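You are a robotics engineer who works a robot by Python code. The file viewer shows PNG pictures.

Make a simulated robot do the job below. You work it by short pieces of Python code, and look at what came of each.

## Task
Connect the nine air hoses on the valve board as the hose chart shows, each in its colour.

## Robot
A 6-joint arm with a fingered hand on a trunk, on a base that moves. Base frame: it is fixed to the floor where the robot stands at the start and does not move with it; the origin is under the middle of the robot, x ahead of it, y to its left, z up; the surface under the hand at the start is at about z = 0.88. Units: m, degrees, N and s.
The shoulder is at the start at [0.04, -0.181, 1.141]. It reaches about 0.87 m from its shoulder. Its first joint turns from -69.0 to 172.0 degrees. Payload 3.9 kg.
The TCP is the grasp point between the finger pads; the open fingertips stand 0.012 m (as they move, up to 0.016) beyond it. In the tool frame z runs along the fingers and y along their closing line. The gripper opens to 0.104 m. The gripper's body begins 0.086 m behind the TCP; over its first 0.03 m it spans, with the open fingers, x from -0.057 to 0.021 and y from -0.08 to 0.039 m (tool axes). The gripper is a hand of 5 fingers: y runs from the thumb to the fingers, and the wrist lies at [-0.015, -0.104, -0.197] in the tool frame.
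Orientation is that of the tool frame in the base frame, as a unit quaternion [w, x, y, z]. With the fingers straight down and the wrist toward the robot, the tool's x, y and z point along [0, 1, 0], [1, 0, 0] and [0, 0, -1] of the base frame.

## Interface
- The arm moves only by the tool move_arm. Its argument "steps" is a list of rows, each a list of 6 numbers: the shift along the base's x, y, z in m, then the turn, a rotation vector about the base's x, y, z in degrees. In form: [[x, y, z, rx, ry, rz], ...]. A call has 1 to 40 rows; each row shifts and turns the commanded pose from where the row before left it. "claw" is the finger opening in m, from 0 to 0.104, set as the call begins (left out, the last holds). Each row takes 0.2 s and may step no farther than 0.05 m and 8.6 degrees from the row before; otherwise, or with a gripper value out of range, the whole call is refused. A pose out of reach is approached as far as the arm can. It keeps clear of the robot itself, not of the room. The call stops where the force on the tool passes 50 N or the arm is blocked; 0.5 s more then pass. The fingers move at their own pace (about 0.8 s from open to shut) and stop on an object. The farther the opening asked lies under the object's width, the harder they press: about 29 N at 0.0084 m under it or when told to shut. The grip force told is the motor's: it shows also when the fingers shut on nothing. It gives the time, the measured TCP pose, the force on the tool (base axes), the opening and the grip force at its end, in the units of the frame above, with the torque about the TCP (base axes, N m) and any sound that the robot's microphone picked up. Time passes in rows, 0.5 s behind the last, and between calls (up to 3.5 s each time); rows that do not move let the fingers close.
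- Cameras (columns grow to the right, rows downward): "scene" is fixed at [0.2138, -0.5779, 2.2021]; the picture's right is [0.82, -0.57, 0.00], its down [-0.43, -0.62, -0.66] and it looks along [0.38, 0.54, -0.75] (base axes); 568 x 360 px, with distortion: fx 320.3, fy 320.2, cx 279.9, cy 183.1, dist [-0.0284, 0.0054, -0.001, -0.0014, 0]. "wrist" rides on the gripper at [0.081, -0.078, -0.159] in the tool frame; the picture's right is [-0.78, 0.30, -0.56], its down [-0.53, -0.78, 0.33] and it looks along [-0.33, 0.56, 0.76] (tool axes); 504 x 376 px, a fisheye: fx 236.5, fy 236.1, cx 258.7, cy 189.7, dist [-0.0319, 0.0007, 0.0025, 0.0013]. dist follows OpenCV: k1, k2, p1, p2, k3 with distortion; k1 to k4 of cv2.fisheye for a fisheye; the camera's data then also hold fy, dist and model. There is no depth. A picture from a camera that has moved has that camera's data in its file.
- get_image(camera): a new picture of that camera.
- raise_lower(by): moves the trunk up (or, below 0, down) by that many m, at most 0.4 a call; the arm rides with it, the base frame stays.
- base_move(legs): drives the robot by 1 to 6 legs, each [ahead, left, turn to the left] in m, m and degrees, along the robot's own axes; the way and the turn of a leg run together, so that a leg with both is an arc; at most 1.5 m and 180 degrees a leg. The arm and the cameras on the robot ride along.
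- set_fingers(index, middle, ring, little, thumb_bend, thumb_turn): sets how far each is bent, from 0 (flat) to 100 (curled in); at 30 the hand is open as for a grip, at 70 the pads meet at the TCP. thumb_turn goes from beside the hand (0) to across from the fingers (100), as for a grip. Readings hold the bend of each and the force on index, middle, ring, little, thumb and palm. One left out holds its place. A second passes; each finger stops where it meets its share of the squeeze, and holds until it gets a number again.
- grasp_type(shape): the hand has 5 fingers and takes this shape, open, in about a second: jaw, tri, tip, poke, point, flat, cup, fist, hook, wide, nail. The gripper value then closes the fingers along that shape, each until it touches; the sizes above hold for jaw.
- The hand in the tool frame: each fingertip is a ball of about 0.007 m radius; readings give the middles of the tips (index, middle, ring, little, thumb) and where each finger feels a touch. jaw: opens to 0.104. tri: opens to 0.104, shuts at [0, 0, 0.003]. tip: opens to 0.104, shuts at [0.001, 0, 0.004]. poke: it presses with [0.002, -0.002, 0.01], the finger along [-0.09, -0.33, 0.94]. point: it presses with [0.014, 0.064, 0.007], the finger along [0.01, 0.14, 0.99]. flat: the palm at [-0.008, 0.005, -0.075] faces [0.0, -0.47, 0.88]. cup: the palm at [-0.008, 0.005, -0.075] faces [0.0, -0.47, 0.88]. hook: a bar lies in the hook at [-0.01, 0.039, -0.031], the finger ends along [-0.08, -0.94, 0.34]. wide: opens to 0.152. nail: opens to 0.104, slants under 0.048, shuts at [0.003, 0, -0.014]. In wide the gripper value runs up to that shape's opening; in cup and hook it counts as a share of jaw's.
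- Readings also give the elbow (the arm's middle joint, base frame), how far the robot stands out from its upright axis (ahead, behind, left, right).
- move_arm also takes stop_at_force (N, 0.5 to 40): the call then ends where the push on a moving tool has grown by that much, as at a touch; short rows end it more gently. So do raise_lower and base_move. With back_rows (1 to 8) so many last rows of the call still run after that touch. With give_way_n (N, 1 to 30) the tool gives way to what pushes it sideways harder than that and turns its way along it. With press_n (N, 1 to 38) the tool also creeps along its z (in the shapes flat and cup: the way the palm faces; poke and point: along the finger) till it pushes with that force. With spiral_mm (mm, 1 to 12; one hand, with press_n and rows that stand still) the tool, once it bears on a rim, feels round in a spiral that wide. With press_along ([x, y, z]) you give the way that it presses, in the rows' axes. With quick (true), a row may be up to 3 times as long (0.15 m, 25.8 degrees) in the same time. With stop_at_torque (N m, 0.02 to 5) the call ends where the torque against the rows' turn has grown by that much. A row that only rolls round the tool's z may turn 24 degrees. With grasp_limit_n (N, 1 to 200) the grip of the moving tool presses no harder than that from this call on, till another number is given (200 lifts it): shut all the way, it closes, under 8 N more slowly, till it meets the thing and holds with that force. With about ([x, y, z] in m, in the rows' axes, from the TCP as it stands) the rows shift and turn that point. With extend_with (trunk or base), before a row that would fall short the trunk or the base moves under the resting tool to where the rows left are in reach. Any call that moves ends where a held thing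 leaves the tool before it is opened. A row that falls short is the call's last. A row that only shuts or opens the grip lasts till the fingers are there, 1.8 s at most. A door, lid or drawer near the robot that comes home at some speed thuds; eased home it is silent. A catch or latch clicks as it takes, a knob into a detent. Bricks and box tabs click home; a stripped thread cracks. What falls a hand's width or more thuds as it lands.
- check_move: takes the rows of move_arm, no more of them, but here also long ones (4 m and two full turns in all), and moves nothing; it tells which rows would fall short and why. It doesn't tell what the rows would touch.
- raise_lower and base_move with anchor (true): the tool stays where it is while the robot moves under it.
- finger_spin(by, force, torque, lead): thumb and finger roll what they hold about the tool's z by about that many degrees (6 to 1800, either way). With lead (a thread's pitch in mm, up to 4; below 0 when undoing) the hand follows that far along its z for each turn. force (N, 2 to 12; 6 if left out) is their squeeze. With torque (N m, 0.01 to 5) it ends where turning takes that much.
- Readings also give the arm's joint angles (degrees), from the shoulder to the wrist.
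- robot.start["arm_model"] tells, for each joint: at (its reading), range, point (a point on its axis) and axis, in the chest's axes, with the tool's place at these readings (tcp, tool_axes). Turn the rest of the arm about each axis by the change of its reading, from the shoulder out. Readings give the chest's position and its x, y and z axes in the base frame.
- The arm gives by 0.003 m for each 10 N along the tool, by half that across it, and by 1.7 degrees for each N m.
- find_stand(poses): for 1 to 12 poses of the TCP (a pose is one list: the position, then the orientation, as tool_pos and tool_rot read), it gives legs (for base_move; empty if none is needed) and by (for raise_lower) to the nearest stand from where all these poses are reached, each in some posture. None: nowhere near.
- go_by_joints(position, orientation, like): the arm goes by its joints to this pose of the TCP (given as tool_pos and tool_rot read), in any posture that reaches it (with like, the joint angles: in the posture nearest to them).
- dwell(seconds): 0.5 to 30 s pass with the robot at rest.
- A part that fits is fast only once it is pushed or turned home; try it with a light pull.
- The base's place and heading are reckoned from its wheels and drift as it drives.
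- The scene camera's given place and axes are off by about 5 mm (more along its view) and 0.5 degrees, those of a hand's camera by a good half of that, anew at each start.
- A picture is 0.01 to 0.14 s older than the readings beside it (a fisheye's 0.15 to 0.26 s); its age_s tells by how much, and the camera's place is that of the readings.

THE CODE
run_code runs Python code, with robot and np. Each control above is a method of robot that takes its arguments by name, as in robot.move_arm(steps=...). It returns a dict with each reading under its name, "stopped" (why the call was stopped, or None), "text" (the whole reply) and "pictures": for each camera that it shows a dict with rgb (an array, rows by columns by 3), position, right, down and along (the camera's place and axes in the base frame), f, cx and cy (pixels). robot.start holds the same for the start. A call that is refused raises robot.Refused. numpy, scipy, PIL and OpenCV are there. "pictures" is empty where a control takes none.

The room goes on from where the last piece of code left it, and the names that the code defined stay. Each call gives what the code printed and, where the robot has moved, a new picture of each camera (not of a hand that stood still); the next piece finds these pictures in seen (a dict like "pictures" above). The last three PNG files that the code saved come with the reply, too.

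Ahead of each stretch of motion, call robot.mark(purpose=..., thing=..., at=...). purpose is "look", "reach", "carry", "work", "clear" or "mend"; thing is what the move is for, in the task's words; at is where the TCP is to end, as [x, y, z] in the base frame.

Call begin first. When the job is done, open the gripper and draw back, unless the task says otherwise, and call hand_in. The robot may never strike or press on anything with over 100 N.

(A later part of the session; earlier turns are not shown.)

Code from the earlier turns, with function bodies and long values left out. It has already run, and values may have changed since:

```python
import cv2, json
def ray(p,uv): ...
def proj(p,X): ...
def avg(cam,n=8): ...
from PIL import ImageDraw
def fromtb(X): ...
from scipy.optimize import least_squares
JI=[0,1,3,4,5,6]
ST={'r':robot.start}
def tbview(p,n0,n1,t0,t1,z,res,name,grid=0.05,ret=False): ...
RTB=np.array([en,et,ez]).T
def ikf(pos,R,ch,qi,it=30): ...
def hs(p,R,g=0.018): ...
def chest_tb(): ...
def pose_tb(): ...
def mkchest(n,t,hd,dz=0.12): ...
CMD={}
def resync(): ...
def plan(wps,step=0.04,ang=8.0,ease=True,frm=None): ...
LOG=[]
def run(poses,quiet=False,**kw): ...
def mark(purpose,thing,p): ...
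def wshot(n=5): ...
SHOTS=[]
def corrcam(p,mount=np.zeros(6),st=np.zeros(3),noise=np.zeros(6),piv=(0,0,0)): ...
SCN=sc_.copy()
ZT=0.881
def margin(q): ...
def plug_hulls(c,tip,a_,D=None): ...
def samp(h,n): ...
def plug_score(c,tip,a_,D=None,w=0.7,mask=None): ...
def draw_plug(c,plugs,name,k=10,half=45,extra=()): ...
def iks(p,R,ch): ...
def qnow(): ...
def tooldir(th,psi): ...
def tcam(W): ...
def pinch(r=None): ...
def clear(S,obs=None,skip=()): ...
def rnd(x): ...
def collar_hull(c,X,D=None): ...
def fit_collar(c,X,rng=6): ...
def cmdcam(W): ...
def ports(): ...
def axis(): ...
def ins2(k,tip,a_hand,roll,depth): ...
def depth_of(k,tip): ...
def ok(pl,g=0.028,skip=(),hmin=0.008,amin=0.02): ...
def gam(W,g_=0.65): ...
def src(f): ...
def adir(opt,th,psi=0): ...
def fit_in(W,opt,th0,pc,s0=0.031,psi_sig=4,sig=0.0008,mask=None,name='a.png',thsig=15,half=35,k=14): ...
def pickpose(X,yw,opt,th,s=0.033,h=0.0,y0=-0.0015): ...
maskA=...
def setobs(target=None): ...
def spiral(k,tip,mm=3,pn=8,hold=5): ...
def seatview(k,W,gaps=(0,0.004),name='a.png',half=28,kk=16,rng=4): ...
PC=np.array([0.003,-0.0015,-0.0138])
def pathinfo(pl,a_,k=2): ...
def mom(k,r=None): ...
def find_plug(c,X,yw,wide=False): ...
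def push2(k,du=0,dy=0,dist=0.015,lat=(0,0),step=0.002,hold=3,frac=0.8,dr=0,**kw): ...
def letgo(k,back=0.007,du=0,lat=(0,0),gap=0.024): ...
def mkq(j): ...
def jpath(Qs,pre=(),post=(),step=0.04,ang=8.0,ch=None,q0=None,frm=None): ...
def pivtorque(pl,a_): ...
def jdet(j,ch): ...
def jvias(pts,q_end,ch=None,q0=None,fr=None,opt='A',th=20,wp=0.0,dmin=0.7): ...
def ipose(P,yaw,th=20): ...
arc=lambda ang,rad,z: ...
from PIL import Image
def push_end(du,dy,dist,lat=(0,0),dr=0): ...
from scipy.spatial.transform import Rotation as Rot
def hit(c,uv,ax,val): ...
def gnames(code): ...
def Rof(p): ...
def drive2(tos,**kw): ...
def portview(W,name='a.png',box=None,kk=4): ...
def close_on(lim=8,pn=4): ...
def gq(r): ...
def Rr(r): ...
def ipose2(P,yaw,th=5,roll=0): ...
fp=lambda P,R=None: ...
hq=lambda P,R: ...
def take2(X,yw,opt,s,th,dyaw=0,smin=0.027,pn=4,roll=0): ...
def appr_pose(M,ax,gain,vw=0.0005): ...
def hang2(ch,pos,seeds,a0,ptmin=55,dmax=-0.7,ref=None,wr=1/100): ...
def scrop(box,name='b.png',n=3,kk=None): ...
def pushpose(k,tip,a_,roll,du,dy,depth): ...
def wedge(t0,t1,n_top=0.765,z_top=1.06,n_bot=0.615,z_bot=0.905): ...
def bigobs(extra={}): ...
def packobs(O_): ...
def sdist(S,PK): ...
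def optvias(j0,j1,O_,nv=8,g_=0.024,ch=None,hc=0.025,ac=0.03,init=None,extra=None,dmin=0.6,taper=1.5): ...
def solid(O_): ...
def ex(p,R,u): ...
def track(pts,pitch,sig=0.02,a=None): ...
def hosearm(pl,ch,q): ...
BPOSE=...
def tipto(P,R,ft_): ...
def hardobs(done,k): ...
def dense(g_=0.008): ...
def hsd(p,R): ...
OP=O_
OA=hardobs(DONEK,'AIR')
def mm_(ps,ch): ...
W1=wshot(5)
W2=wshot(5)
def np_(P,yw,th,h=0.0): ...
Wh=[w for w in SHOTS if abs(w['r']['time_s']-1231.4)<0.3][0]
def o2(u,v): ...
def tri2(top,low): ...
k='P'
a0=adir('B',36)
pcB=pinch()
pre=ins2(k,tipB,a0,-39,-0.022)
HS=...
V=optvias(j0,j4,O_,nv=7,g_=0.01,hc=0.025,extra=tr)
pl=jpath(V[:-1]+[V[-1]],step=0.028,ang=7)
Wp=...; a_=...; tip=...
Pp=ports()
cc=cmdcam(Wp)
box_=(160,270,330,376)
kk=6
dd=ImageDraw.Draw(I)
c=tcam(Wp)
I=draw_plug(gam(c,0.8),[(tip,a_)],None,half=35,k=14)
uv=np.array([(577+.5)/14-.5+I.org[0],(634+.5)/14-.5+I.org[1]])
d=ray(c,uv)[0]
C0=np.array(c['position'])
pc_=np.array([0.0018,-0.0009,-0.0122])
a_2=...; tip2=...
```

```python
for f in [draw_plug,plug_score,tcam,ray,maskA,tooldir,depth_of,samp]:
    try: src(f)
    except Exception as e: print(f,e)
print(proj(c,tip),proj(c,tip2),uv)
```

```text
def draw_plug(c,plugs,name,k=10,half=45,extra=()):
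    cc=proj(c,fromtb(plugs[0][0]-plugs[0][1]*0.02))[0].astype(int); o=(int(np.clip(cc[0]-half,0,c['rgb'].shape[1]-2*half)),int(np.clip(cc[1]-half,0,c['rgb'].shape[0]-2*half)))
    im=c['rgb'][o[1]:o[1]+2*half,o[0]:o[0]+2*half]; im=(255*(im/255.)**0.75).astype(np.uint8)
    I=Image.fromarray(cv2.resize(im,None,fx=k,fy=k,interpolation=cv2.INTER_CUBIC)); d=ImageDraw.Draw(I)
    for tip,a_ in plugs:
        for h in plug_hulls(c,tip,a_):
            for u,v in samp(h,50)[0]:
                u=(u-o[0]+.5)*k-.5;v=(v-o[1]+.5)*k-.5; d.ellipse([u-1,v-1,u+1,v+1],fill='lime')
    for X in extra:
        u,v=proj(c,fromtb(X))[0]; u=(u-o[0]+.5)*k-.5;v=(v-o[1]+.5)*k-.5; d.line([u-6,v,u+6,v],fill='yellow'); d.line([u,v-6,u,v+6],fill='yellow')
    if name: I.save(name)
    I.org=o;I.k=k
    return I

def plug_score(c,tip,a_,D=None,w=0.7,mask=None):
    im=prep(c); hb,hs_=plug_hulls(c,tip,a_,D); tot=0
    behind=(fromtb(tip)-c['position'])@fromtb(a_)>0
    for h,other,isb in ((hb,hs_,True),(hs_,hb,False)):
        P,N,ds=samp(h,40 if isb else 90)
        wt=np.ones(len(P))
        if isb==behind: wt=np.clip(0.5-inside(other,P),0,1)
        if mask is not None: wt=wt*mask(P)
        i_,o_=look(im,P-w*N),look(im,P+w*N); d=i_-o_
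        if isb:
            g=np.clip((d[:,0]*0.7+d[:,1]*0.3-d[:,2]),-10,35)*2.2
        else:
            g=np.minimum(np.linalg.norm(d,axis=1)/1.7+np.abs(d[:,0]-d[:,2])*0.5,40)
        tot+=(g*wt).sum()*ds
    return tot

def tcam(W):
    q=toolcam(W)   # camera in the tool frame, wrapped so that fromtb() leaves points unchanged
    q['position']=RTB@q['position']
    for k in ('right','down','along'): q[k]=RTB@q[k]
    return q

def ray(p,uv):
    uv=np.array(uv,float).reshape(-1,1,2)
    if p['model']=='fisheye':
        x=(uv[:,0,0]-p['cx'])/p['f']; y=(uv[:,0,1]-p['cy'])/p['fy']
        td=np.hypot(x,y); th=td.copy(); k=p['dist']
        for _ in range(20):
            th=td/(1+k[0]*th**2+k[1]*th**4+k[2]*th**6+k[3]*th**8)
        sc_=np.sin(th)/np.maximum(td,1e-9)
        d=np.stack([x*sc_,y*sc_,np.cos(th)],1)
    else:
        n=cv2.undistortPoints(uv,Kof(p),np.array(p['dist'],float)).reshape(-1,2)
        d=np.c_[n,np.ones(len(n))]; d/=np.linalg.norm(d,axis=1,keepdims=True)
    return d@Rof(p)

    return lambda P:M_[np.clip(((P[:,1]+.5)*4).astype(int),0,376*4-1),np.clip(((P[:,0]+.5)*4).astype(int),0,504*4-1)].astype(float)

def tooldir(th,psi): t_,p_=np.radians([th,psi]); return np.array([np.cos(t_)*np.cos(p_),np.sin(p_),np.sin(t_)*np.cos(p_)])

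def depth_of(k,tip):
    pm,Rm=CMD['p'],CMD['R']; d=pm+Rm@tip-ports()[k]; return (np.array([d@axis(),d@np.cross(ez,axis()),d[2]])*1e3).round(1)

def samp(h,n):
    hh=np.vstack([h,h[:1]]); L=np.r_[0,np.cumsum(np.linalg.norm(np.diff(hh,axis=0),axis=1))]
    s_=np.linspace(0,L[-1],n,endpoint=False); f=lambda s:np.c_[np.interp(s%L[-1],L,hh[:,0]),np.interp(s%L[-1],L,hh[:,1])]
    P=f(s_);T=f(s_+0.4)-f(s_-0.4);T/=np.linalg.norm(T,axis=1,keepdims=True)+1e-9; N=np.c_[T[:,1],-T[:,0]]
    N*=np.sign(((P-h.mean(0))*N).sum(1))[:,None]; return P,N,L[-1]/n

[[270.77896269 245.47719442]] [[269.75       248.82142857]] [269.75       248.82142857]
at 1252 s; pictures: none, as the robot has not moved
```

```python
def cp2(P,org=(229,204),kk=14): return (np.array(P,float)+.5)/kk-.5+np.array(org)
def sdh(h,P): return np.array([-cv2.pointPolygonTest(h.astype(np.float32).reshape(-1,1,2),(float(u),float(v)),True) for u,v in P])
def manfit(c,sl,pin,hose,pc_,th0=40,s0=0.036,ssig=2.0,psig=4):
    def mk(x):
        a=adir('B',x[0],x[1]); u=np.cross(a,[0,1,0]);u/=np.linalg.norm(u); v=np.cross(u,a)
        return pc_+u*x[2]*1e-3+v*x[3]*1e-3+a*x[4]*1e-3,a
    def f(x):
        T,a=mk(x); hb,hs_=plug_hulls(c,T,a)
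        return np.r_[sdh(hs_,sl)/0.4,sdh(hb,pin)/0.4,(proj(c,fromtb(T-a*0.047))[0]-hose)/1.0,x[2]/1.0,x[3]/0.8,(x[4]-s0*1e3)/ssig,x[1]/psig,(x[0]-th0)/10]
    s_=least_squares(f,[th0,0.1,0.1,0.1,s0*1e3],diff_step=None,jac=lambda x:np.array([(f(x+e)-f(x-e))/0.4 for e in np.eye(5)*0.2]).T)
    T,a=mk(s_.x); print('th psi off off s',s_.x.round(1),'tip',(T*1e3).round(1),'res',s_.fun.round(1)); return T,a
sl=cp2([(298,350),(310,398),(530,305),(580,400),(622,470),(638,530),(615,605)]); pin=cp2([(614,635),(595,668),(570,676)]); hose=cp2([(400,315)])[0]
tip2,a_2=manfit(c,sl,pin,hose,np.array([0.0018,-0.0006,-0.0122]))
I=draw_plug(gam(c,0.8),[(tip2,a_2)],'a.png',half=35,k=14)
```

```text
th psi off off s [39.7  1.3 -1.4 -1.4 39.1] tip [-27.4  -1.1  13.9] res [ 0.4 -1.1 -1.5 -0.5  1.  -0.1 -0.3 -0.2  0.1  0.3 -0.5 -1.  -1.4 -1.8
  1.6  0.3 -0. ]
at 1252 s; pictures: a.png
```

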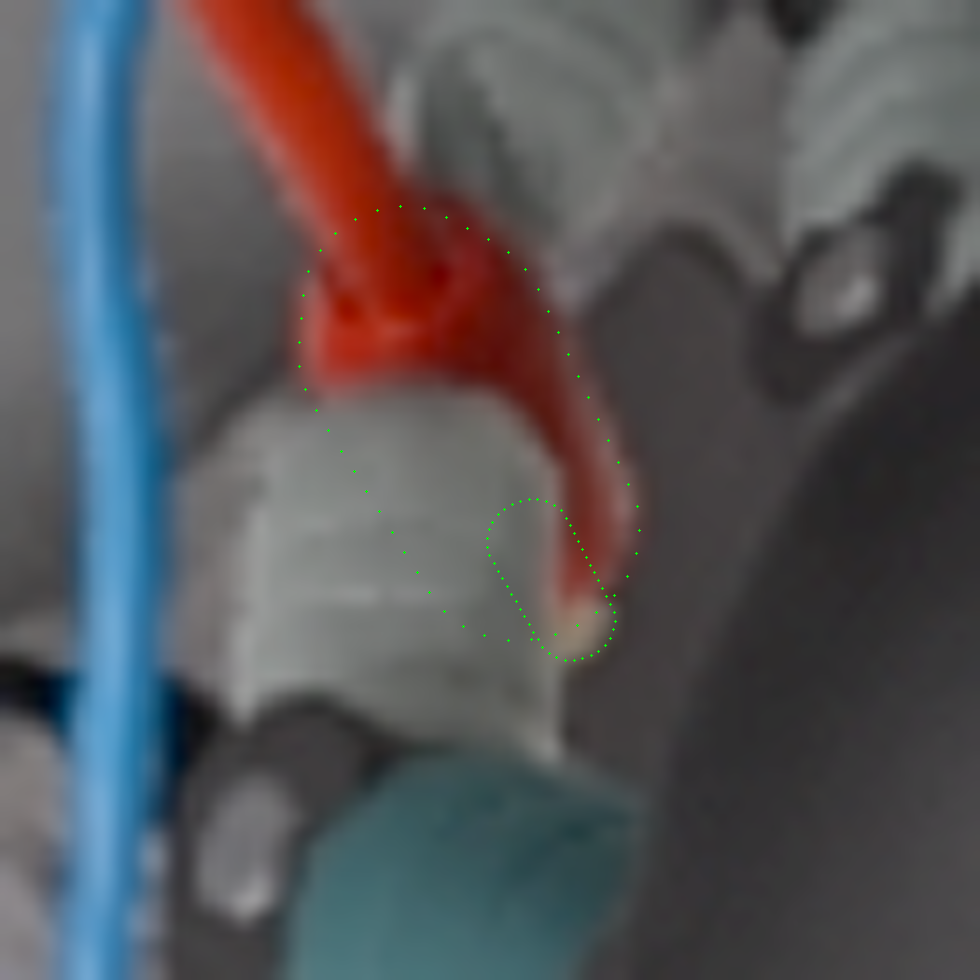

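```python
dP=np.array([-0.0003,0.0005,0.0])
def insP(tip_,a,depth,rl=-40):
    p,R=ins2(k,tip_,a,rl,depth); return p+dP,R
w4=insP(tip2,a_2,-0.035); w4=(w4[0]+[0,0,0.004],w4[1]); pe=insP(tip2,a_2,-0.006)
pl=plan([w4,pe],step=0.018,ang=6)
if ok(pl,0.01,hmin=0.0,skip=('hose GATE R',)):
    r=run(pl,hold=1); print(gq(r),depth_of(k,tip2))
    W=wshot(6); c=tcam(W)
    Image.fromarray(gam(c,0.7)['rgb'].astype(np.uint8)).resize((1008,752),Image.LANCZOS).save('b.png')
    I=draw_plug(gam(c,0.8),[(tip2,a_2)],None,half=35,k=14); dd=ImageDraw.Draw(I); print(I.org)
    for u,v_ in samp(collar_hull(cmdcam(W),ports()[k]+dP),40)[0]:
        u=(u-I.org[0]+.5)*I.k-.5;v_=(v_-I.org[1]+.5)*I.k-.5; dd.ellipse([u-1,v_-1,u+1,v_+1],fill='yellow')
    I.save('a.png')
    S=corrcam(avg('scene',6),SCN); tbview(gam(S,0.7),0.30,0.8,0.4,0.9,ZT+0.005,0.0006,'c.png')
```

```text
rows 6 ikerr 0.000 jump 5 margin (36, 0, [6, 35, 99, 10, -79, -54]) arm (0.109, 'fit AIR', 6, 5) hand (0.013, 'hose 1A', 5, 4) end [18, 33, 80, 14, -73, -71]
t 1254.1 stop: None | tcp [0.7625 0.7408 0.9554] err mm [-0.3  1.2 -0.9] [-0.1 -0.1  0.1] | F [-1.1 -0.7  0.5] gap 0.0076 grip 6.5 ff [11.1, 0.0, 0.1, 0.1, 10.9, 0.1]
    {'touch': [[0.0007, 0.0057, -0.0103], None, None, None, [0.0011, -0.0066, -0.0097]]}
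1254.1 gap 7.6 F 11.1 | tipz -13.0 -14.4 touchz -10.3 -9.7 dy 12.3 tips dy 23.9 [-6.4  0.9 -0.3]
(229, 205)
at 1254 s; pictures: scene, wrist, b.png, a.png, c.png
```

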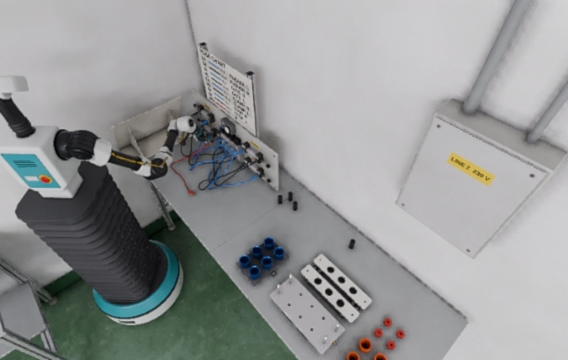

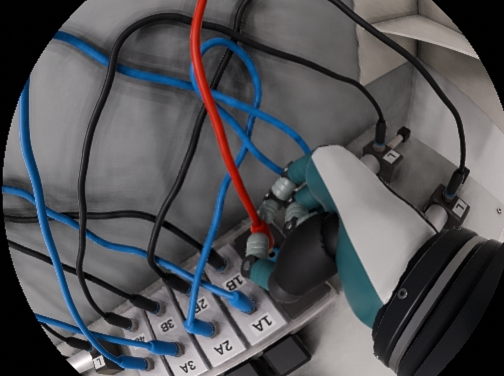

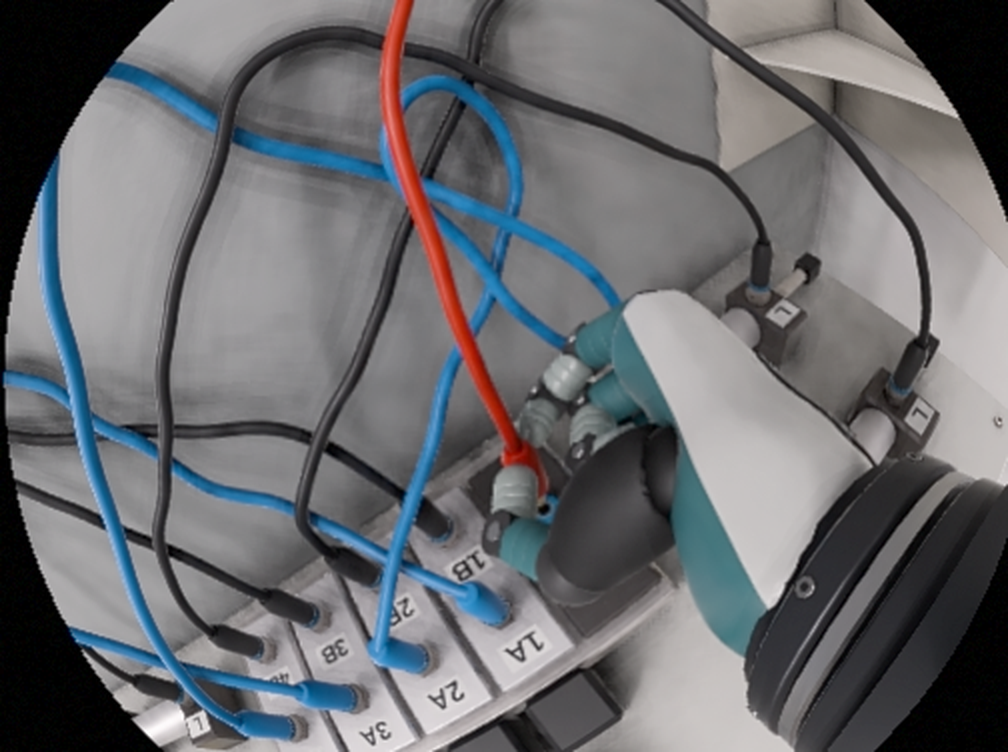

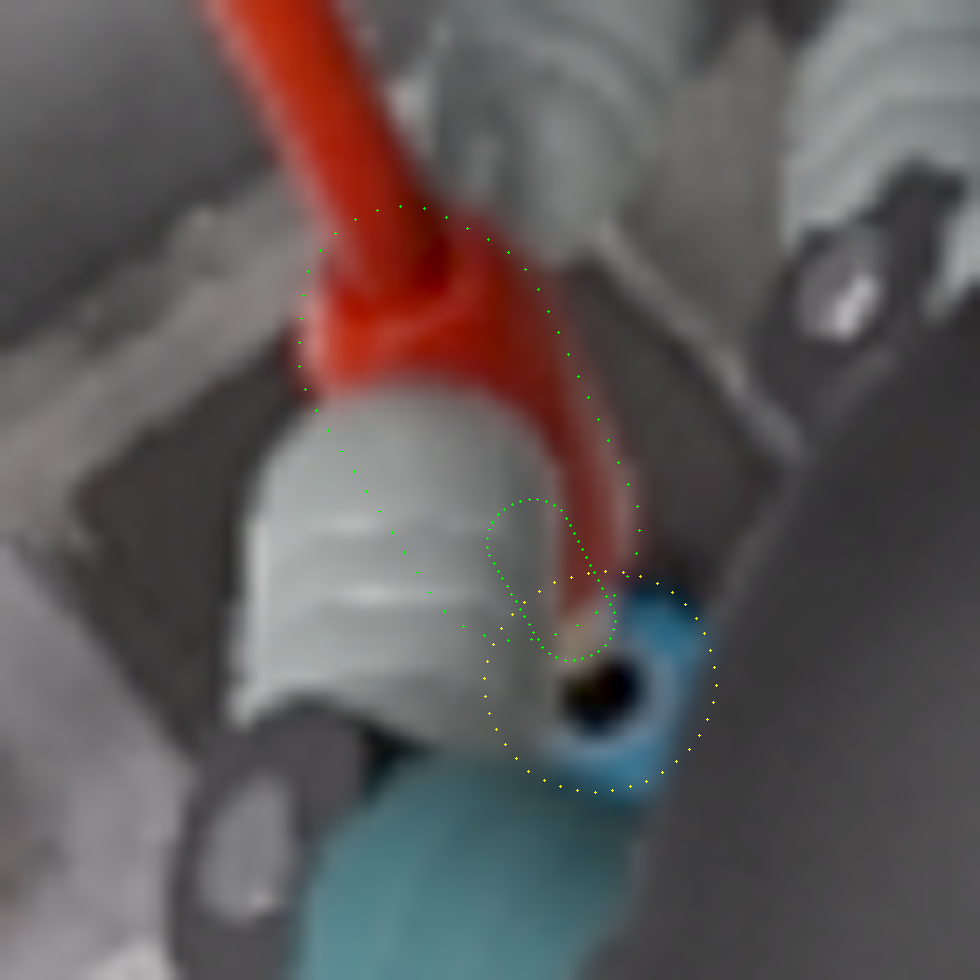

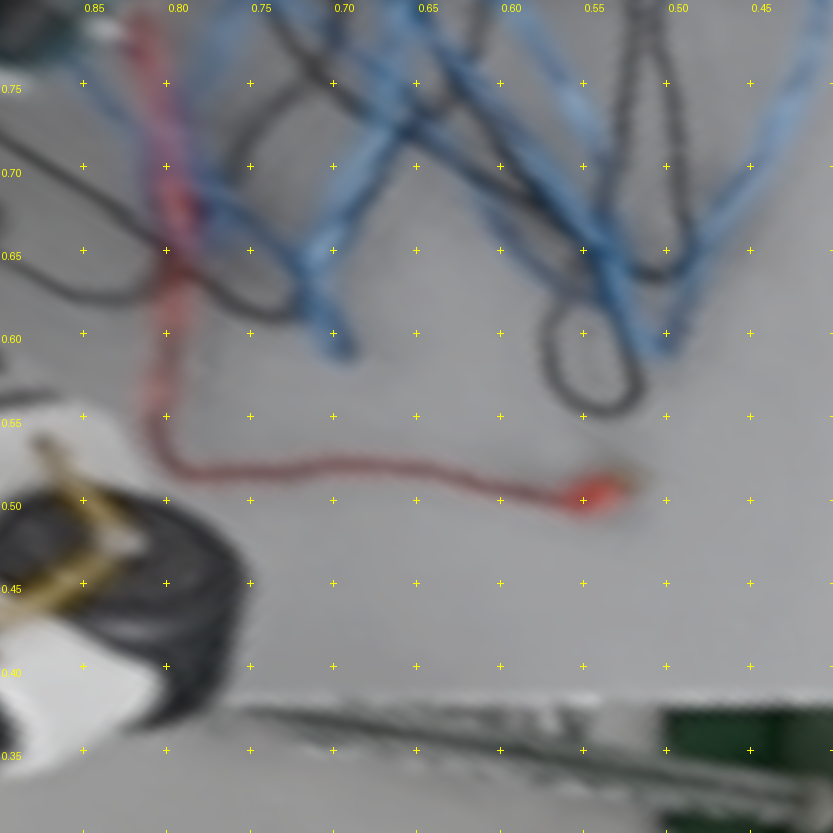

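```python
dP=np.array([0,0.0002,0.0002])
pe=insP(tip2,a_2,-0.001)
mark('work','red hose plug into P',insP(tip2,a_2,0.015)[0])
r=run(plan([pe],step=0.007,ease=False),quiet=True); print(gq(r),depth_of(k,tip2))
r=spiral(k,tip2,mm=3,pn=7); print(gq(r)); mom(k)
def pv(W,tip_,a,dd_=0):
    c=tcam(W); I=draw_plug(gam(c,0.8),[(tip_,a)],None,half=35,k=14); dd=ImageDraw.Draw(I)
    for u,v_ in samp(collar_hull(cmdcam(W),ports()[k]+dd_),40)[0]:
        u=(u-I.org[0]+.5)*I.k-.5;v_=(v_-I.org[1]+.5)*I.k-.5; dd.ellipse([u-1,v_-1,u+1,v_+1],fill='yellow')
    I.save('a.png')
W=wshot(5); pv(W,tip2,a_2,dP)
```

```text
1254.9 gap 7.9 F 7.3 | tipz -13.0 -15.0 touchz -10.9 -10.7 dy 12.5 tips dy 24.5 [-0.8 -0.3 -0.1]
t 1261.4 stop: stopped in row 5: it sank and bears again, or is held from two sides; the commanded pose is now the measured o | tcp [0.7805 0.739  0.955 ] err mm [12.2  0.1 -1.1] [-1.3 -0.4 -1.3] | F [-2.8 -0.6 -0.7] gap 0.0078 grip 14.7 ff [14.3, 0.0, 0.0, 0.0, 14.2, 0.0]
    {'mean force': [-2.95, -0.28, -0.32], 'touch': [[0.001, 0.0057, -0.0091], None, None, None, [0.0018, -0.0066, -0.0127]], 'the tool went since the first touch': [0.0057, 0.0003, -0.0007]}
depth [-0.8 -0.3 -0.1] -> [11.4 -1.1 -1.2] [0.0025, 0.0101, -0.0124] [0.0026, -0.0117, -0.0169]
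1261.4 gap 7.8 F 14.3 | tipz -12.4 -16.9 touchz -9.1 -12.7 dy 12.3 tips dy 21.8
  M u 0.021 y 0.017 | F ax -3.0 u 0.2 y 0.3 idx [0.0025, 0.0101, -0.0124] thb [0.0026, -0.0117, -0.0169]
at 1261 s; pictures: scene, wrist, a.png
```

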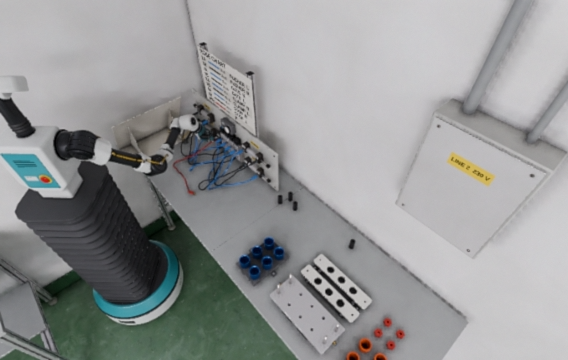

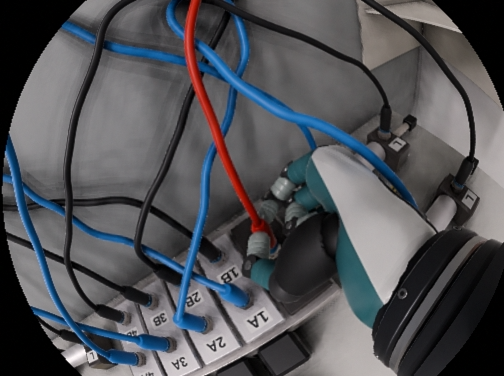

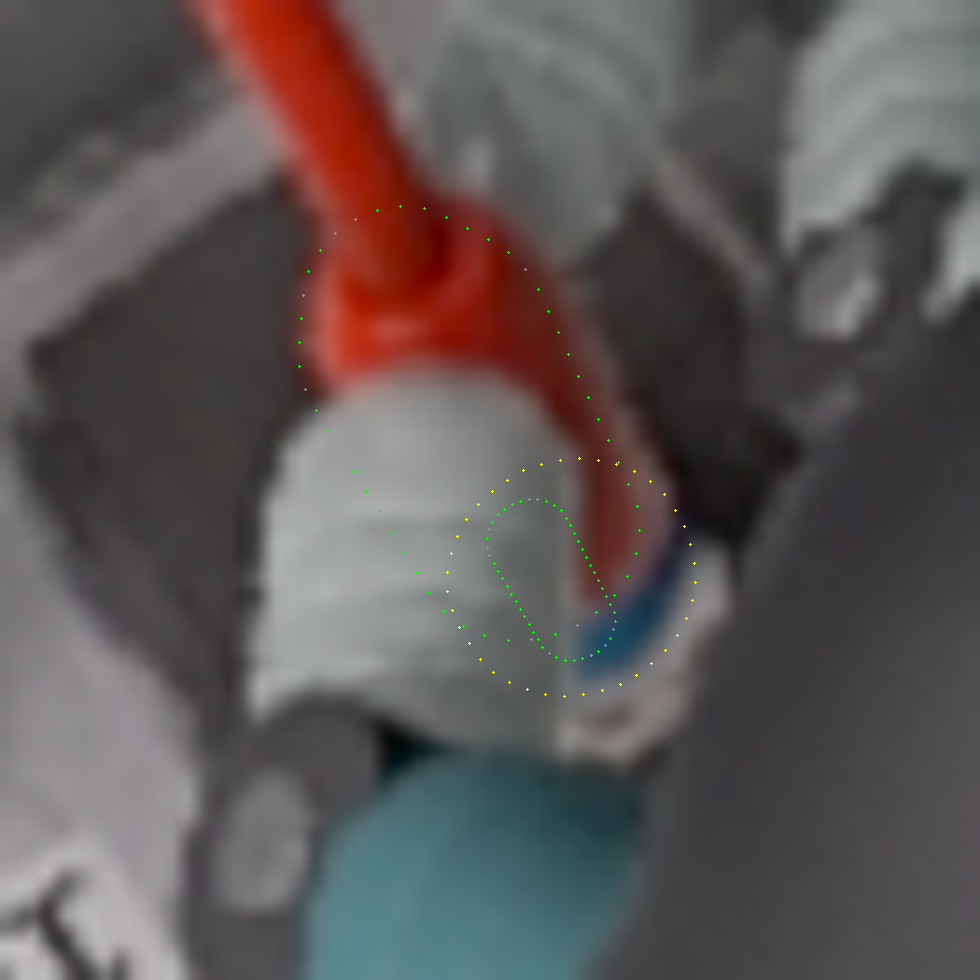

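```python
r=push2(k,-7,-3,0.013,lat=(0.0005,0.0),claw=0,grasp_limit_n=26); print(r.get('heard'),gq(r),depth_of(k,tip2))
W=wshot(5); W['cmd']=pose_tb(); pv(W,tip2,a_2,dP)
```

```text
t 1263.5 stop: None | tcp [0.7869 0.7376 0.9553] err mm [-6.9 -2.5  1. ] [0. 0. 0.] | F [-17.6  -1.    3.4] gap 0.0074 grip 25.8 ff [26.7, 0.0, 0.1, 0.0, 30.2, 0.1]
    {'mean force': [-16.73, -3.71, 2.94], 'touch': [[0.0013, 0.0058, -0.0088], None, None, None, [0.0002, -0.0066, -0.0087]], 'heard': 'snap'}
  M u -0.019 y -0.089 | F ax -17.0 u -1.3 y -3.0 idx [0.0055, 0.0099, -0.0127] thb [0.0025, -0.0124, -0.0156]
snap 1263.5 gap 7.4 F 26.7 | tipz -12.7 -15.6 touchz -8.8 -8.7 dy 12.4 tips dy 22.3 [24.4  3.5 -3. ]
at 1264 s; pictures: scene, wrist, a.png
```

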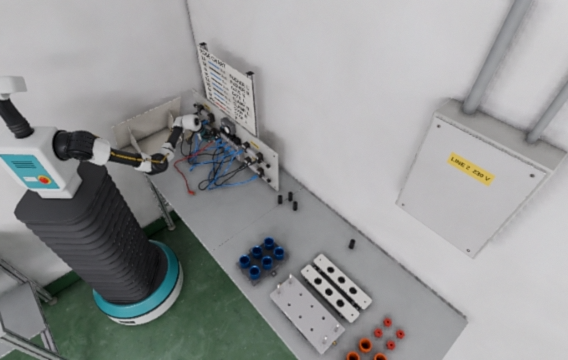

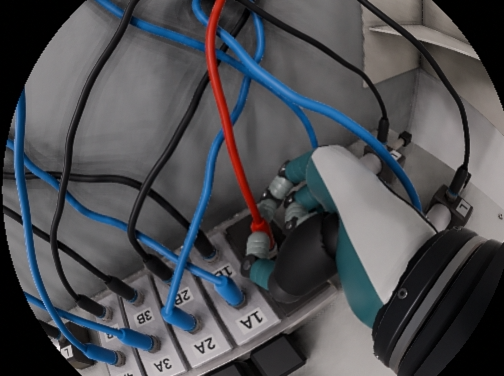

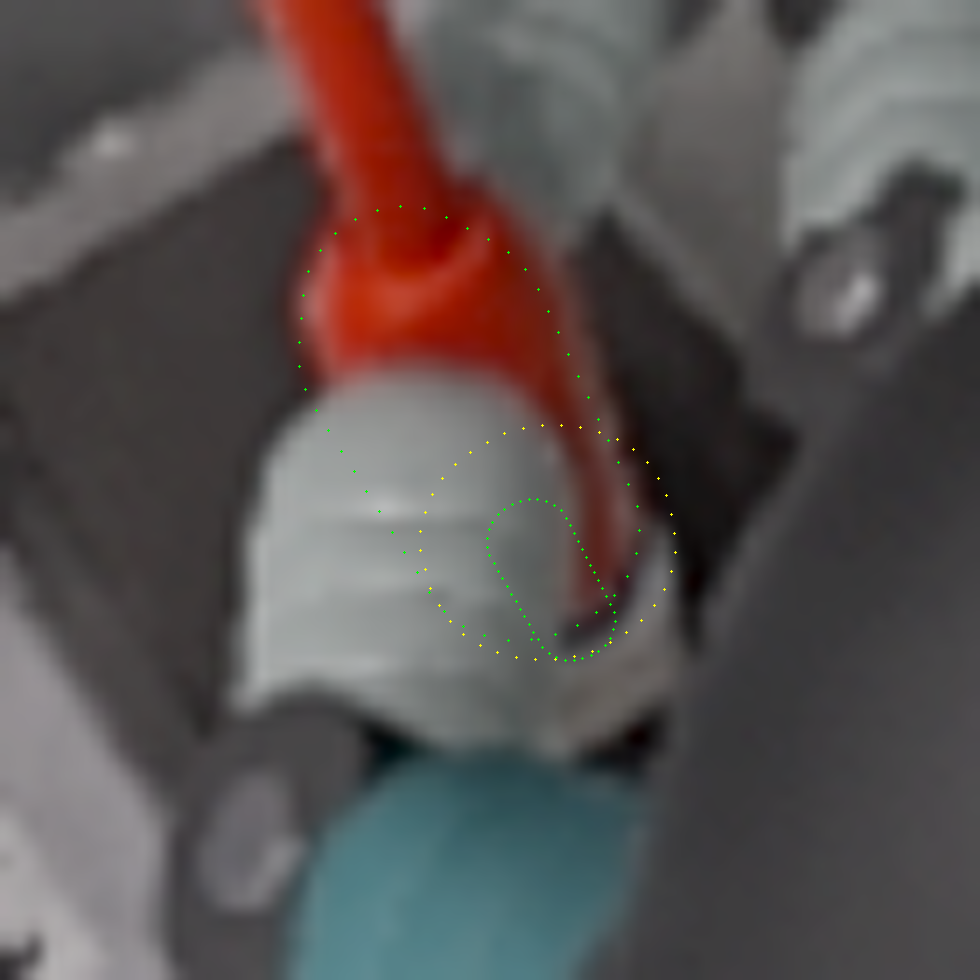

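```python
r=letgo(k,0.007,-4,lat=(-0.0005,-0.001),gap=0.023); resync(); print(r.get('heard'),r.get('touch'))
W=wshot(5); seatview(k,W)
S=corrcam(avg('scene',8),SCN); tbview(gam(S,0.7),0.36,0.7,0.42,0.86,ZT+0.005,0.0005,'c.png',grid=0.02)
```

```text
t 1265.9 stop: None | tcp [0.7871 0.7382 0.9564] err mm [ 0.2 -0.9  0.8] [0. 0. 0.] | F [-0.3 -0.2  0.2] gap 0.0241 grip 0.0 ff [0.0, 0.0, 0.0, 0.0, 0.0, 0.0]
    {'mean force': [-0.94, -0.24, 0.03]}
None None
at 1266 s; pictures: scene, wrist, a.png, c.png
```

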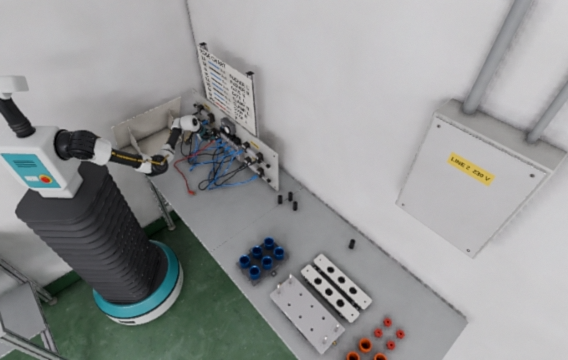

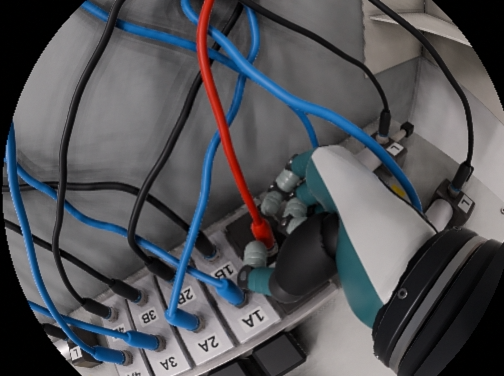

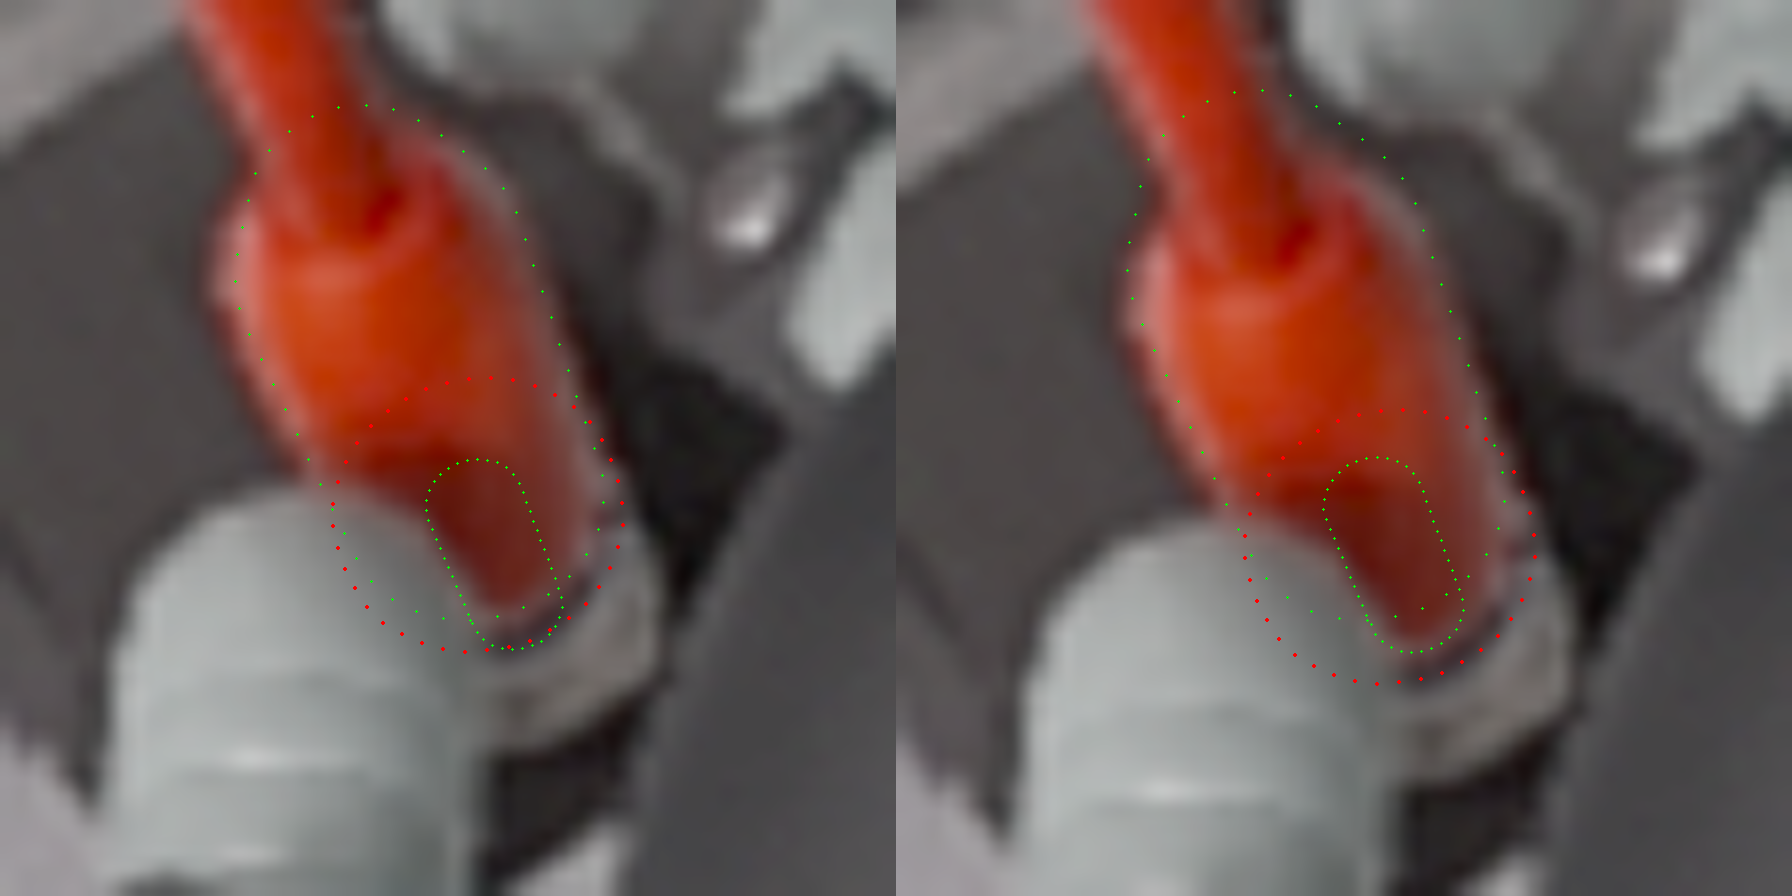

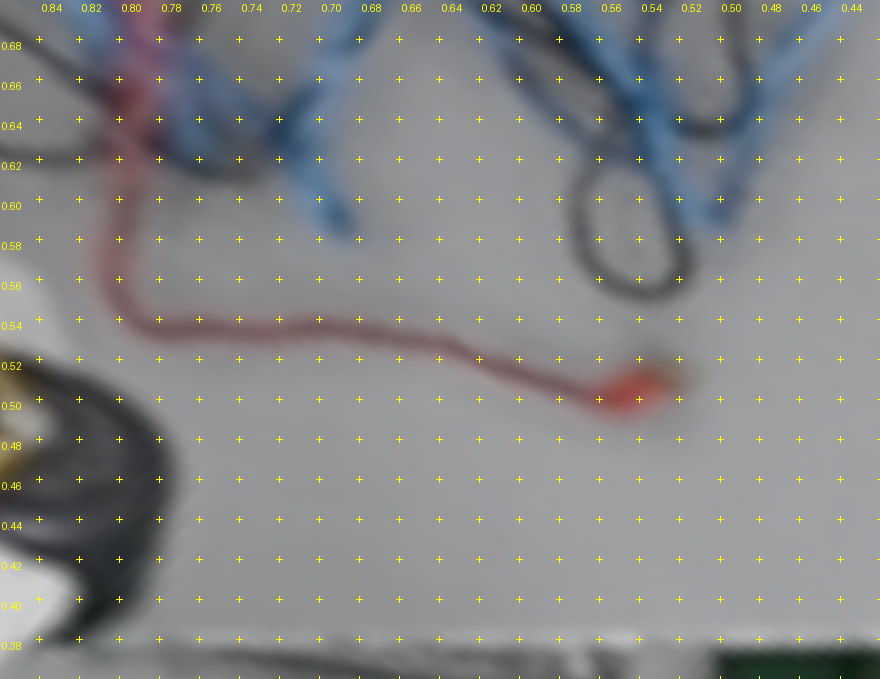

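```python
ch=chest_tb(); X=np.array([0.499,0.545,ZT+0.007]); yw=-72
aB=adir('B',34); tipB=pcB+aB*0.036
for st in [None,(0.018,0.758,42),(0.018,0.758,36),(0.018,0.758,30),(0.0,0.70,42)]:
    ch=chest_tb() if st is None else mkchest(*st,0.20); print(st)
    for nm,ps in [('hovB',pickpose(X,yw,'B',38,s=0.04,h=0.03)),('B',pickpose(X,yw,'B',38)),('A',pickpose(X,yw,'A',20))]+[('AIR B%d'%rl,ins2('AIR',tipB,aB,rl,0)) for rl in (-55,-40,-25,-10)]+[('AIRpre B-40',ins2('AIR',tipB,aB,-40,-0.05))]:
        print('  ',nm,[(q[JI].round().astype(int).tolist(),round(margin(q))) for q in iks(*ps,ch) if margin(q)>3][:2])
for th in (38,34,30,26):
    a_=adir('B',th); print(th,[(rl,[round(clear(hsd(*ins2('AIR',pcB+a_*0.036,a_,rl,d_)),OA)[0]*1e3,1) for d_ in (0.017,)],clear(hsd(*ins2('AIR',pcB+a_*0.036,a_,rl,0.017)),OA)[1]) for rl in (-60,-50,-40,-25,-10,10)])
```

```text
None
   hovB [([-51, 46, 121, -23, -77, 61], 15), ([-51, 46, 121, 157, 77, -119], 7)]
   B [([-48, 39, 115, -26, -71, 58], 18), ([-48, 39, 115, 154, 71, -122], 10)]
   A []
   AIR B-55 [([27, 44, 84, 15, -99, -80], 16)]
   AIR B-40 [([17, 58, 91, 40, -88, -66], 27), ([17, 58, 91, -140, 88, 114], 24)]
   AIR B-25 [([-10, 86, 95, 71, -52, -50], 49), ([-10, 86, 95, -109, 52, 130], 42)]
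   AIR B-10 []
   AIRpre B-40 [([-10, 83, 107, 56, -70, -41], 37), ([-10, 83, 107, -124, 70, 139], 33)]
(0.018, 0.758, 42)
   hovB [([-37, 33, 117, -25, -74, 39], 27), ([-37, 33, 117, 155, 74, -141], 9)]
   B [([-36, 31, 111, -27, -68, 40], 30), ([-36, 31, 111, 153, 68, -140], 11)]
   A []
   AIR B-55 [([40, 29, 70, 0, -95, -91], 20)]
   AIR B-40 [([35, 37, 78, 21, -93, -83], 22), ([35, 37, 78, -159, 93, 97], 5)]
   AIR B-25 [([29, 47, 83, 42, -85, -74], 30), ([29, 47, 83, -138, 85, 106], 26)]
   AIR B-10 [([20, 57, 84, 64, -69, -69], 46), ([20, 57, 84, -116, 69, 111], 46)]
   AIRpre B-40 [([24, 41, 94, 26, -98, -73], 17), ([24, 41, 94, -154, 98, 107], 10)]
(0.018, 0.758, 36)
   hovB [([-27, 24, 115, -27, -71, 25], 25), ([-27, 24, 115, 153, 71, -155], 11)]
   B [([-27, 23, 109, -29, -65, 27], 24), ([-27, 23, 109, 151, 65, -153], 13)]
   A []
   AIR B-55 [([46, 20, 62, -7, -91, -95], 24)]
   AIR B-40 [([43, 26, 70, 12, -92, -89], 23)]
   AIR B-25 [([39, 34, 76, 32, -88, -82], 27), ([39, 34, 76, -148, 88, 98], 16)]
   AIR B-10 [([34, 43, 78, 52, -78, -77], 37), ([34, 43, 78, -128, 78, 103], 36)]
   AIRpre B-40 [([34, 28, 87, 15, -99, -83], 16)]
(0.018, 0.758, 30)
   hovB [([-20, 16, 112, -29, -67, 13], 17), ([-20, 16, 112, 151, 67, -167], 5)]
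   B [([-20, 16, 106, -31, -62, 16], 17), ([-20, 16, 106, 149, 62, -164], 8)]
   A []
   AIR B-55 [([52, 12, 53, -13, -87, -97], 28)]
   AIR B-40 [([50, 17, 62, 5, -89, -94], 26)]
   AIR B-25 [([47, 24, 68, 24, -87, -88], 28), ([47, 24, 68, -156, 87, 92], 8)]
   AIR B-10 [([43, 31, 71, 44, -82, -83], 33), ([43, 31, 71, -136, 82, 97], 28)]
   AIRpre B-40 [([40, 18, 80, 7, -98, -90], 17)]
(0.0, 0.7, 42)
   hovB [([-23, 20, 112, -30, -75, 25], 21), ([-23, 20, 112, 150, 75, -155], 14)]
   B [([-23, 20, 107, -32, -70, 28], 21), ([-23, 20, 107, 148, 70, -152], 16)]
   A []
   AIR B-55 [([50, 21, 55, -9, -89, -91], 26)]
   AIR B-40 [([45, 27, 65, 10, -90, -86], 25)]
   AIR B-25 [([40, 35, 72, 30, -86, -79], 29), ([40, 35, 72, -150, 86, 101], 14)]
   AIR B-10 [([33, 44, 77, 50, -76, -73], 39), ([33, 44, 77, -130, 76, 107], 34)]
   AIRpre B-40 [([35, 29, 83, 13, -98, -80], 17)]
38 [(-60, [19.6], 'gauge'), (-50, [17.8], 'gauge'), (-40, [16.8], 'gauge'), (-25, [15.3], 'reg'), (-10, [15.5], 'gauge'), (10, [15.3], 'gauge')]
34 [(-60, [19.3], 'gauge'), (-50, [17.6], 'gauge'), (-40, [14.3], 'reg'), (-25, [11.6], 'reg'), (-10, [14.2], 'reg'), (10, [15.1], 'gauge')]
30 [(-60, [18.3], 'reg'), (-50, [15.6], 'reg'), (-40, [11.1], 'reg'), (-25, [7.8], 'reg'), (-10, [10.7], 'reg'), (10, [11.9], 'reg')]
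26 [(-60, [15.7], 'reg'), (-50, [12.8], 'reg'), (-40, [8.2], 'reg'), (-25, [4.1], 'reg'), (-10, [7.2], 'reg'), (10, [8.6], 'reg')]
at 1266 s; pictures: none, as the robot has not moved
```

```python
ch=chest_tb(); p0,R0=CMD['p'].copy(),CMD['R'].copy()
b1=(p0-R0[:,2]*0.016-axis()*0.006,R0); b2=(p0-R0[:,2]*0.028-axis()*0.05+[0,-0.012,0.005],R0)
hv=pickpose(X,yw,'B',40,s=0.040,h=0.026)
q_=qnow()
for ps in (b1,b2): q_,_=ikf(*ps,ch,q_,60)
j0=q_[JI]; j1=max(iks(*hv,ch),key=margin)[JI]; print(j0.round(),j1.round(),(b2[0]+R0@PC).round(3))
HS2=dict(HS); HS2.update({'r%d'%i:(np.array(p_),np.ones(3)*0.004,np.eye(3)) for i,p_ in enumerate([(0.72,0.745,0.96),(0.68,0.75,0.95),(0.64,0.76,0.935),(0.60,0.78,0.92),(0.56,0.79,0.90),(0.55,0.555,0.895),(0.58,0.565,0.9)])})
O_=solid(bigobs(HS2)); a0=adir('B',40)
tr=track([b2[0]+R0@PC,(0.62,0.71,1.0),(0.54,0.645,0.97),(0.50,0.585,0.935),hv[0]+hv[1]@PC],[-90]*5,sig=0.012)
V=optvias(j0,j1,O_,nv=7,g_=0.024,hc=0.025,extra=tr)
pl=jpath(V+[hv],pre=[b1,b2],step=0.035,ang=8)
print(ok(pl,0.024,skip=('plug P','hose P','hose GATE R'),hmin=0.0)); pathinfo(pl,a0)
print([rnd(clear(hs(p,R,0.024),HS2))[0] for p,R in pl])
```

```text
[  9.  36.  95.  15. -79. -67.] [-48.  41. 119. -25. -77.  56.] [0.706 0.741 0.984]
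cost 7.9 [[2, 36, 105, 9, -81, -51], [-13, 38, 119, -3, -83, -20], [-29, 39, 125, -13, -83, 10], [-43, 40, 123, -22, -80, 41]]
rows 14 ikerr 0.000 jump 12 margin (18, 13, [-48, 41, 119, -25, -77, 56]) arm (0.11, 'reg', 6, 0) hand (0.013, 'plug GATE R', 14, 0) end [-48, 41, 119, -25, -77, 56]
True
[0.759 0.749 0.973] yaw 3 pitch 2 | [0.697 0.739 0.988] yaw 1 pitch 3 | [0.647 0.72  0.997] yaw -14 pitch 7 | [0.6   0.693 0.992] yaw -28 pitch 8 | [0.556 0.659 0.977] yaw -42 pitch 7 | [0.521 0.617 0.953] yaw -57 pitch 5 | [0.498 0.567 0.92 ] yaw -70 pitch 1 | [0.495 0.556 0.912] yaw -72 pitch -0 | 
[0.032, 0.006, 0.016, 0.016, 0.027, 0.039, 0.049, 0.044, 0.034, 0.03, 0.041, 0.051, 0.029, 0.019]
at 1266 s; pictures: scene, wrist
```

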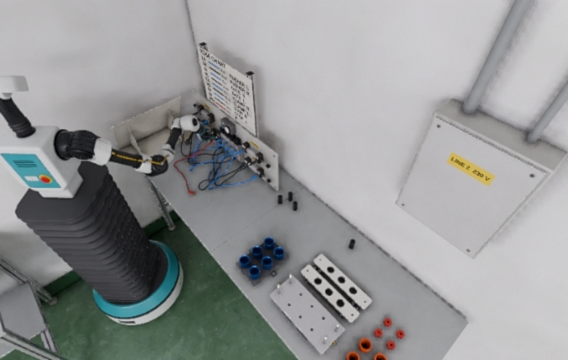

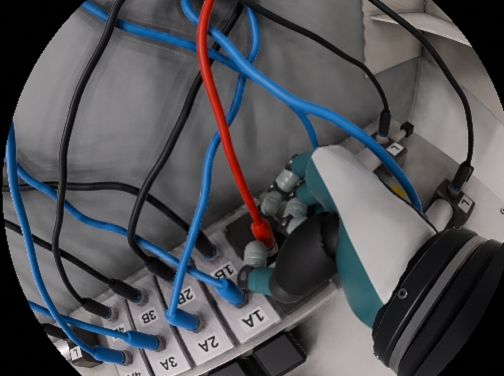

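```python
b2=(p0-R0[:,2]*0.028-axis()*0.05+[0,-0.004,0.012],R0)
pl=jpath(V[1:]+[hv],pre=[b1,b2],step=0.033,ang=8)
print([rnd(clear(hs(p,R,0.024),HS2))[0] for p,R in pl])
if ok(pl,0.024,skip=('plug P','hose P','hose GATE R'),hmin=0.0):
    mark('reach','red hose plug',pickpose(X,yw,'B',40)[0]); r=run(pl,hold=1)
    W=wshot(5); c=cmdcam(W)
    Image.fromarray(gam(c,0.7)['rgb'].astype(np.uint8)).resize((1008,752),Image.LANCZOS).save('b.png')
    tbview(gam(c,0.6),X[0]-0.06,X[0]+0.06,X[1]-0.06,X[1]+0.06,ZT+0.007,0.0002,'a.png',grid=0.02)
    b=find_plug(c,X,yw,wide=True)
```

```text
[0.032, 0.012, 0.02, 0.02, 0.027, 0.038, 0.048, 0.044, 0.034, 0.03, 0.041, 0.051, 0.029, 0.019]
rows 14 ikerr 0.000 jump 12 margin (18, 13, [-48, 41, 119, -25, -77, 56]) arm (0.109, 'reg', 6, 0) hand (0.013, 'plug GATE R', 14, 0) end [-48, 41, 119, -25, -77, 56]
t 1270.0 stop: None | tcp [0.4989 0.5466 0.9032] err mm [-1.3  0.2 -0.3] [ 0.2 -0.1  0.3] | F [ 0.6  0.1 -0.4] gap 0.0236 grip 0.1 ff [0.0, 0.1, 0.0, 0.0, 0.1, 0.0]
plug [0.4921 0.549  0.888 ] yaw -68.6 score 2786
at 1270 s; pictures: scene, wrist, b.png, a.png
```

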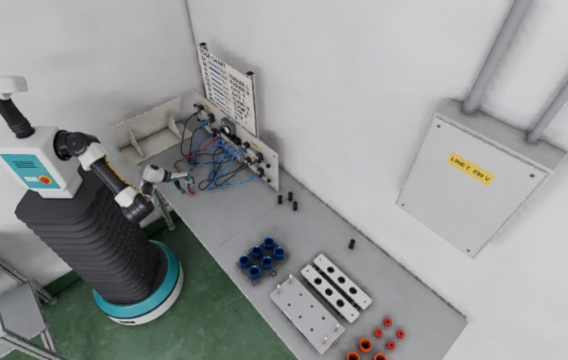

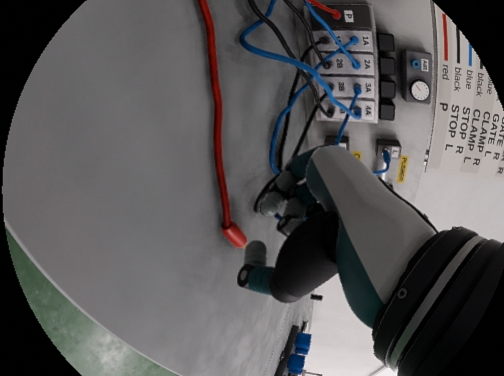

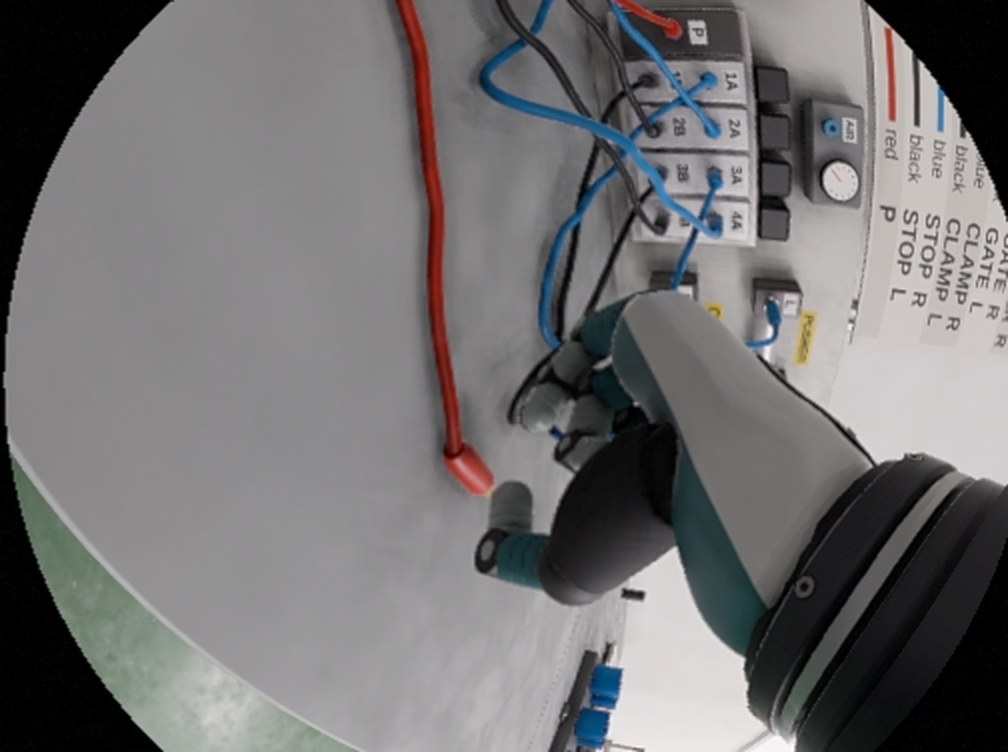

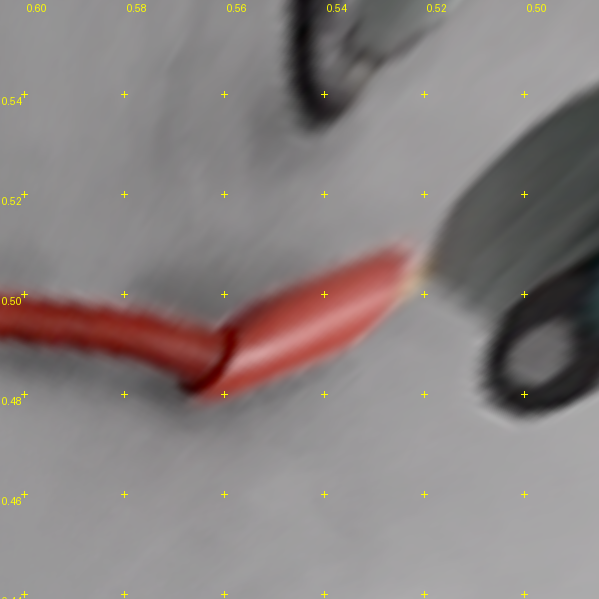

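```python
X=np.array([0.4935,0.547,ZT+0.007]); yw=-67.5; k='AIR'; setobs(k)
mark('reach','red hose plug',pickpose(X,yw,'B',38)[0])
r=take2(X,yw,'B',0.0325,38,pn=5)
W=wshot(4); c=cmdcam(W)
Image.fromarray(gam(c,0.7)['rgb'].astype(np.uint8)).crop((200,180,310,290)).resize((880,880),Image.LANCZOS).save('a.png')
```

```text
rows 3 ikerr 0.000 jump 5 margin (13, 0, [-53, 45, 119, -25, -73, 61]) arm (0.322, 'hose 3A', 6, 2) hand (0.208, 'hose 3B', 2, 0) end [-51, 41, 116, -28, -68, 58]
t 1271.3 stop: None | tcp [0.4955 0.5422 0.8816] err mm [-1.8  0.4  1.4] [ 0.3 -0.1  0.2] | F [-0.1 -0.4 -0.9] gap 0.0236 grip 0.2 ff [0.0, 0.0, 0.1, 0.0, 0.0, 0.0]
plug [0.511  0.5503 0.888 ] yaw -106.5 score 2899
s 0.0235 lat -0.0186
CHECK
at 1271 s; pictures: scene, wrist, b.png, a.png
```

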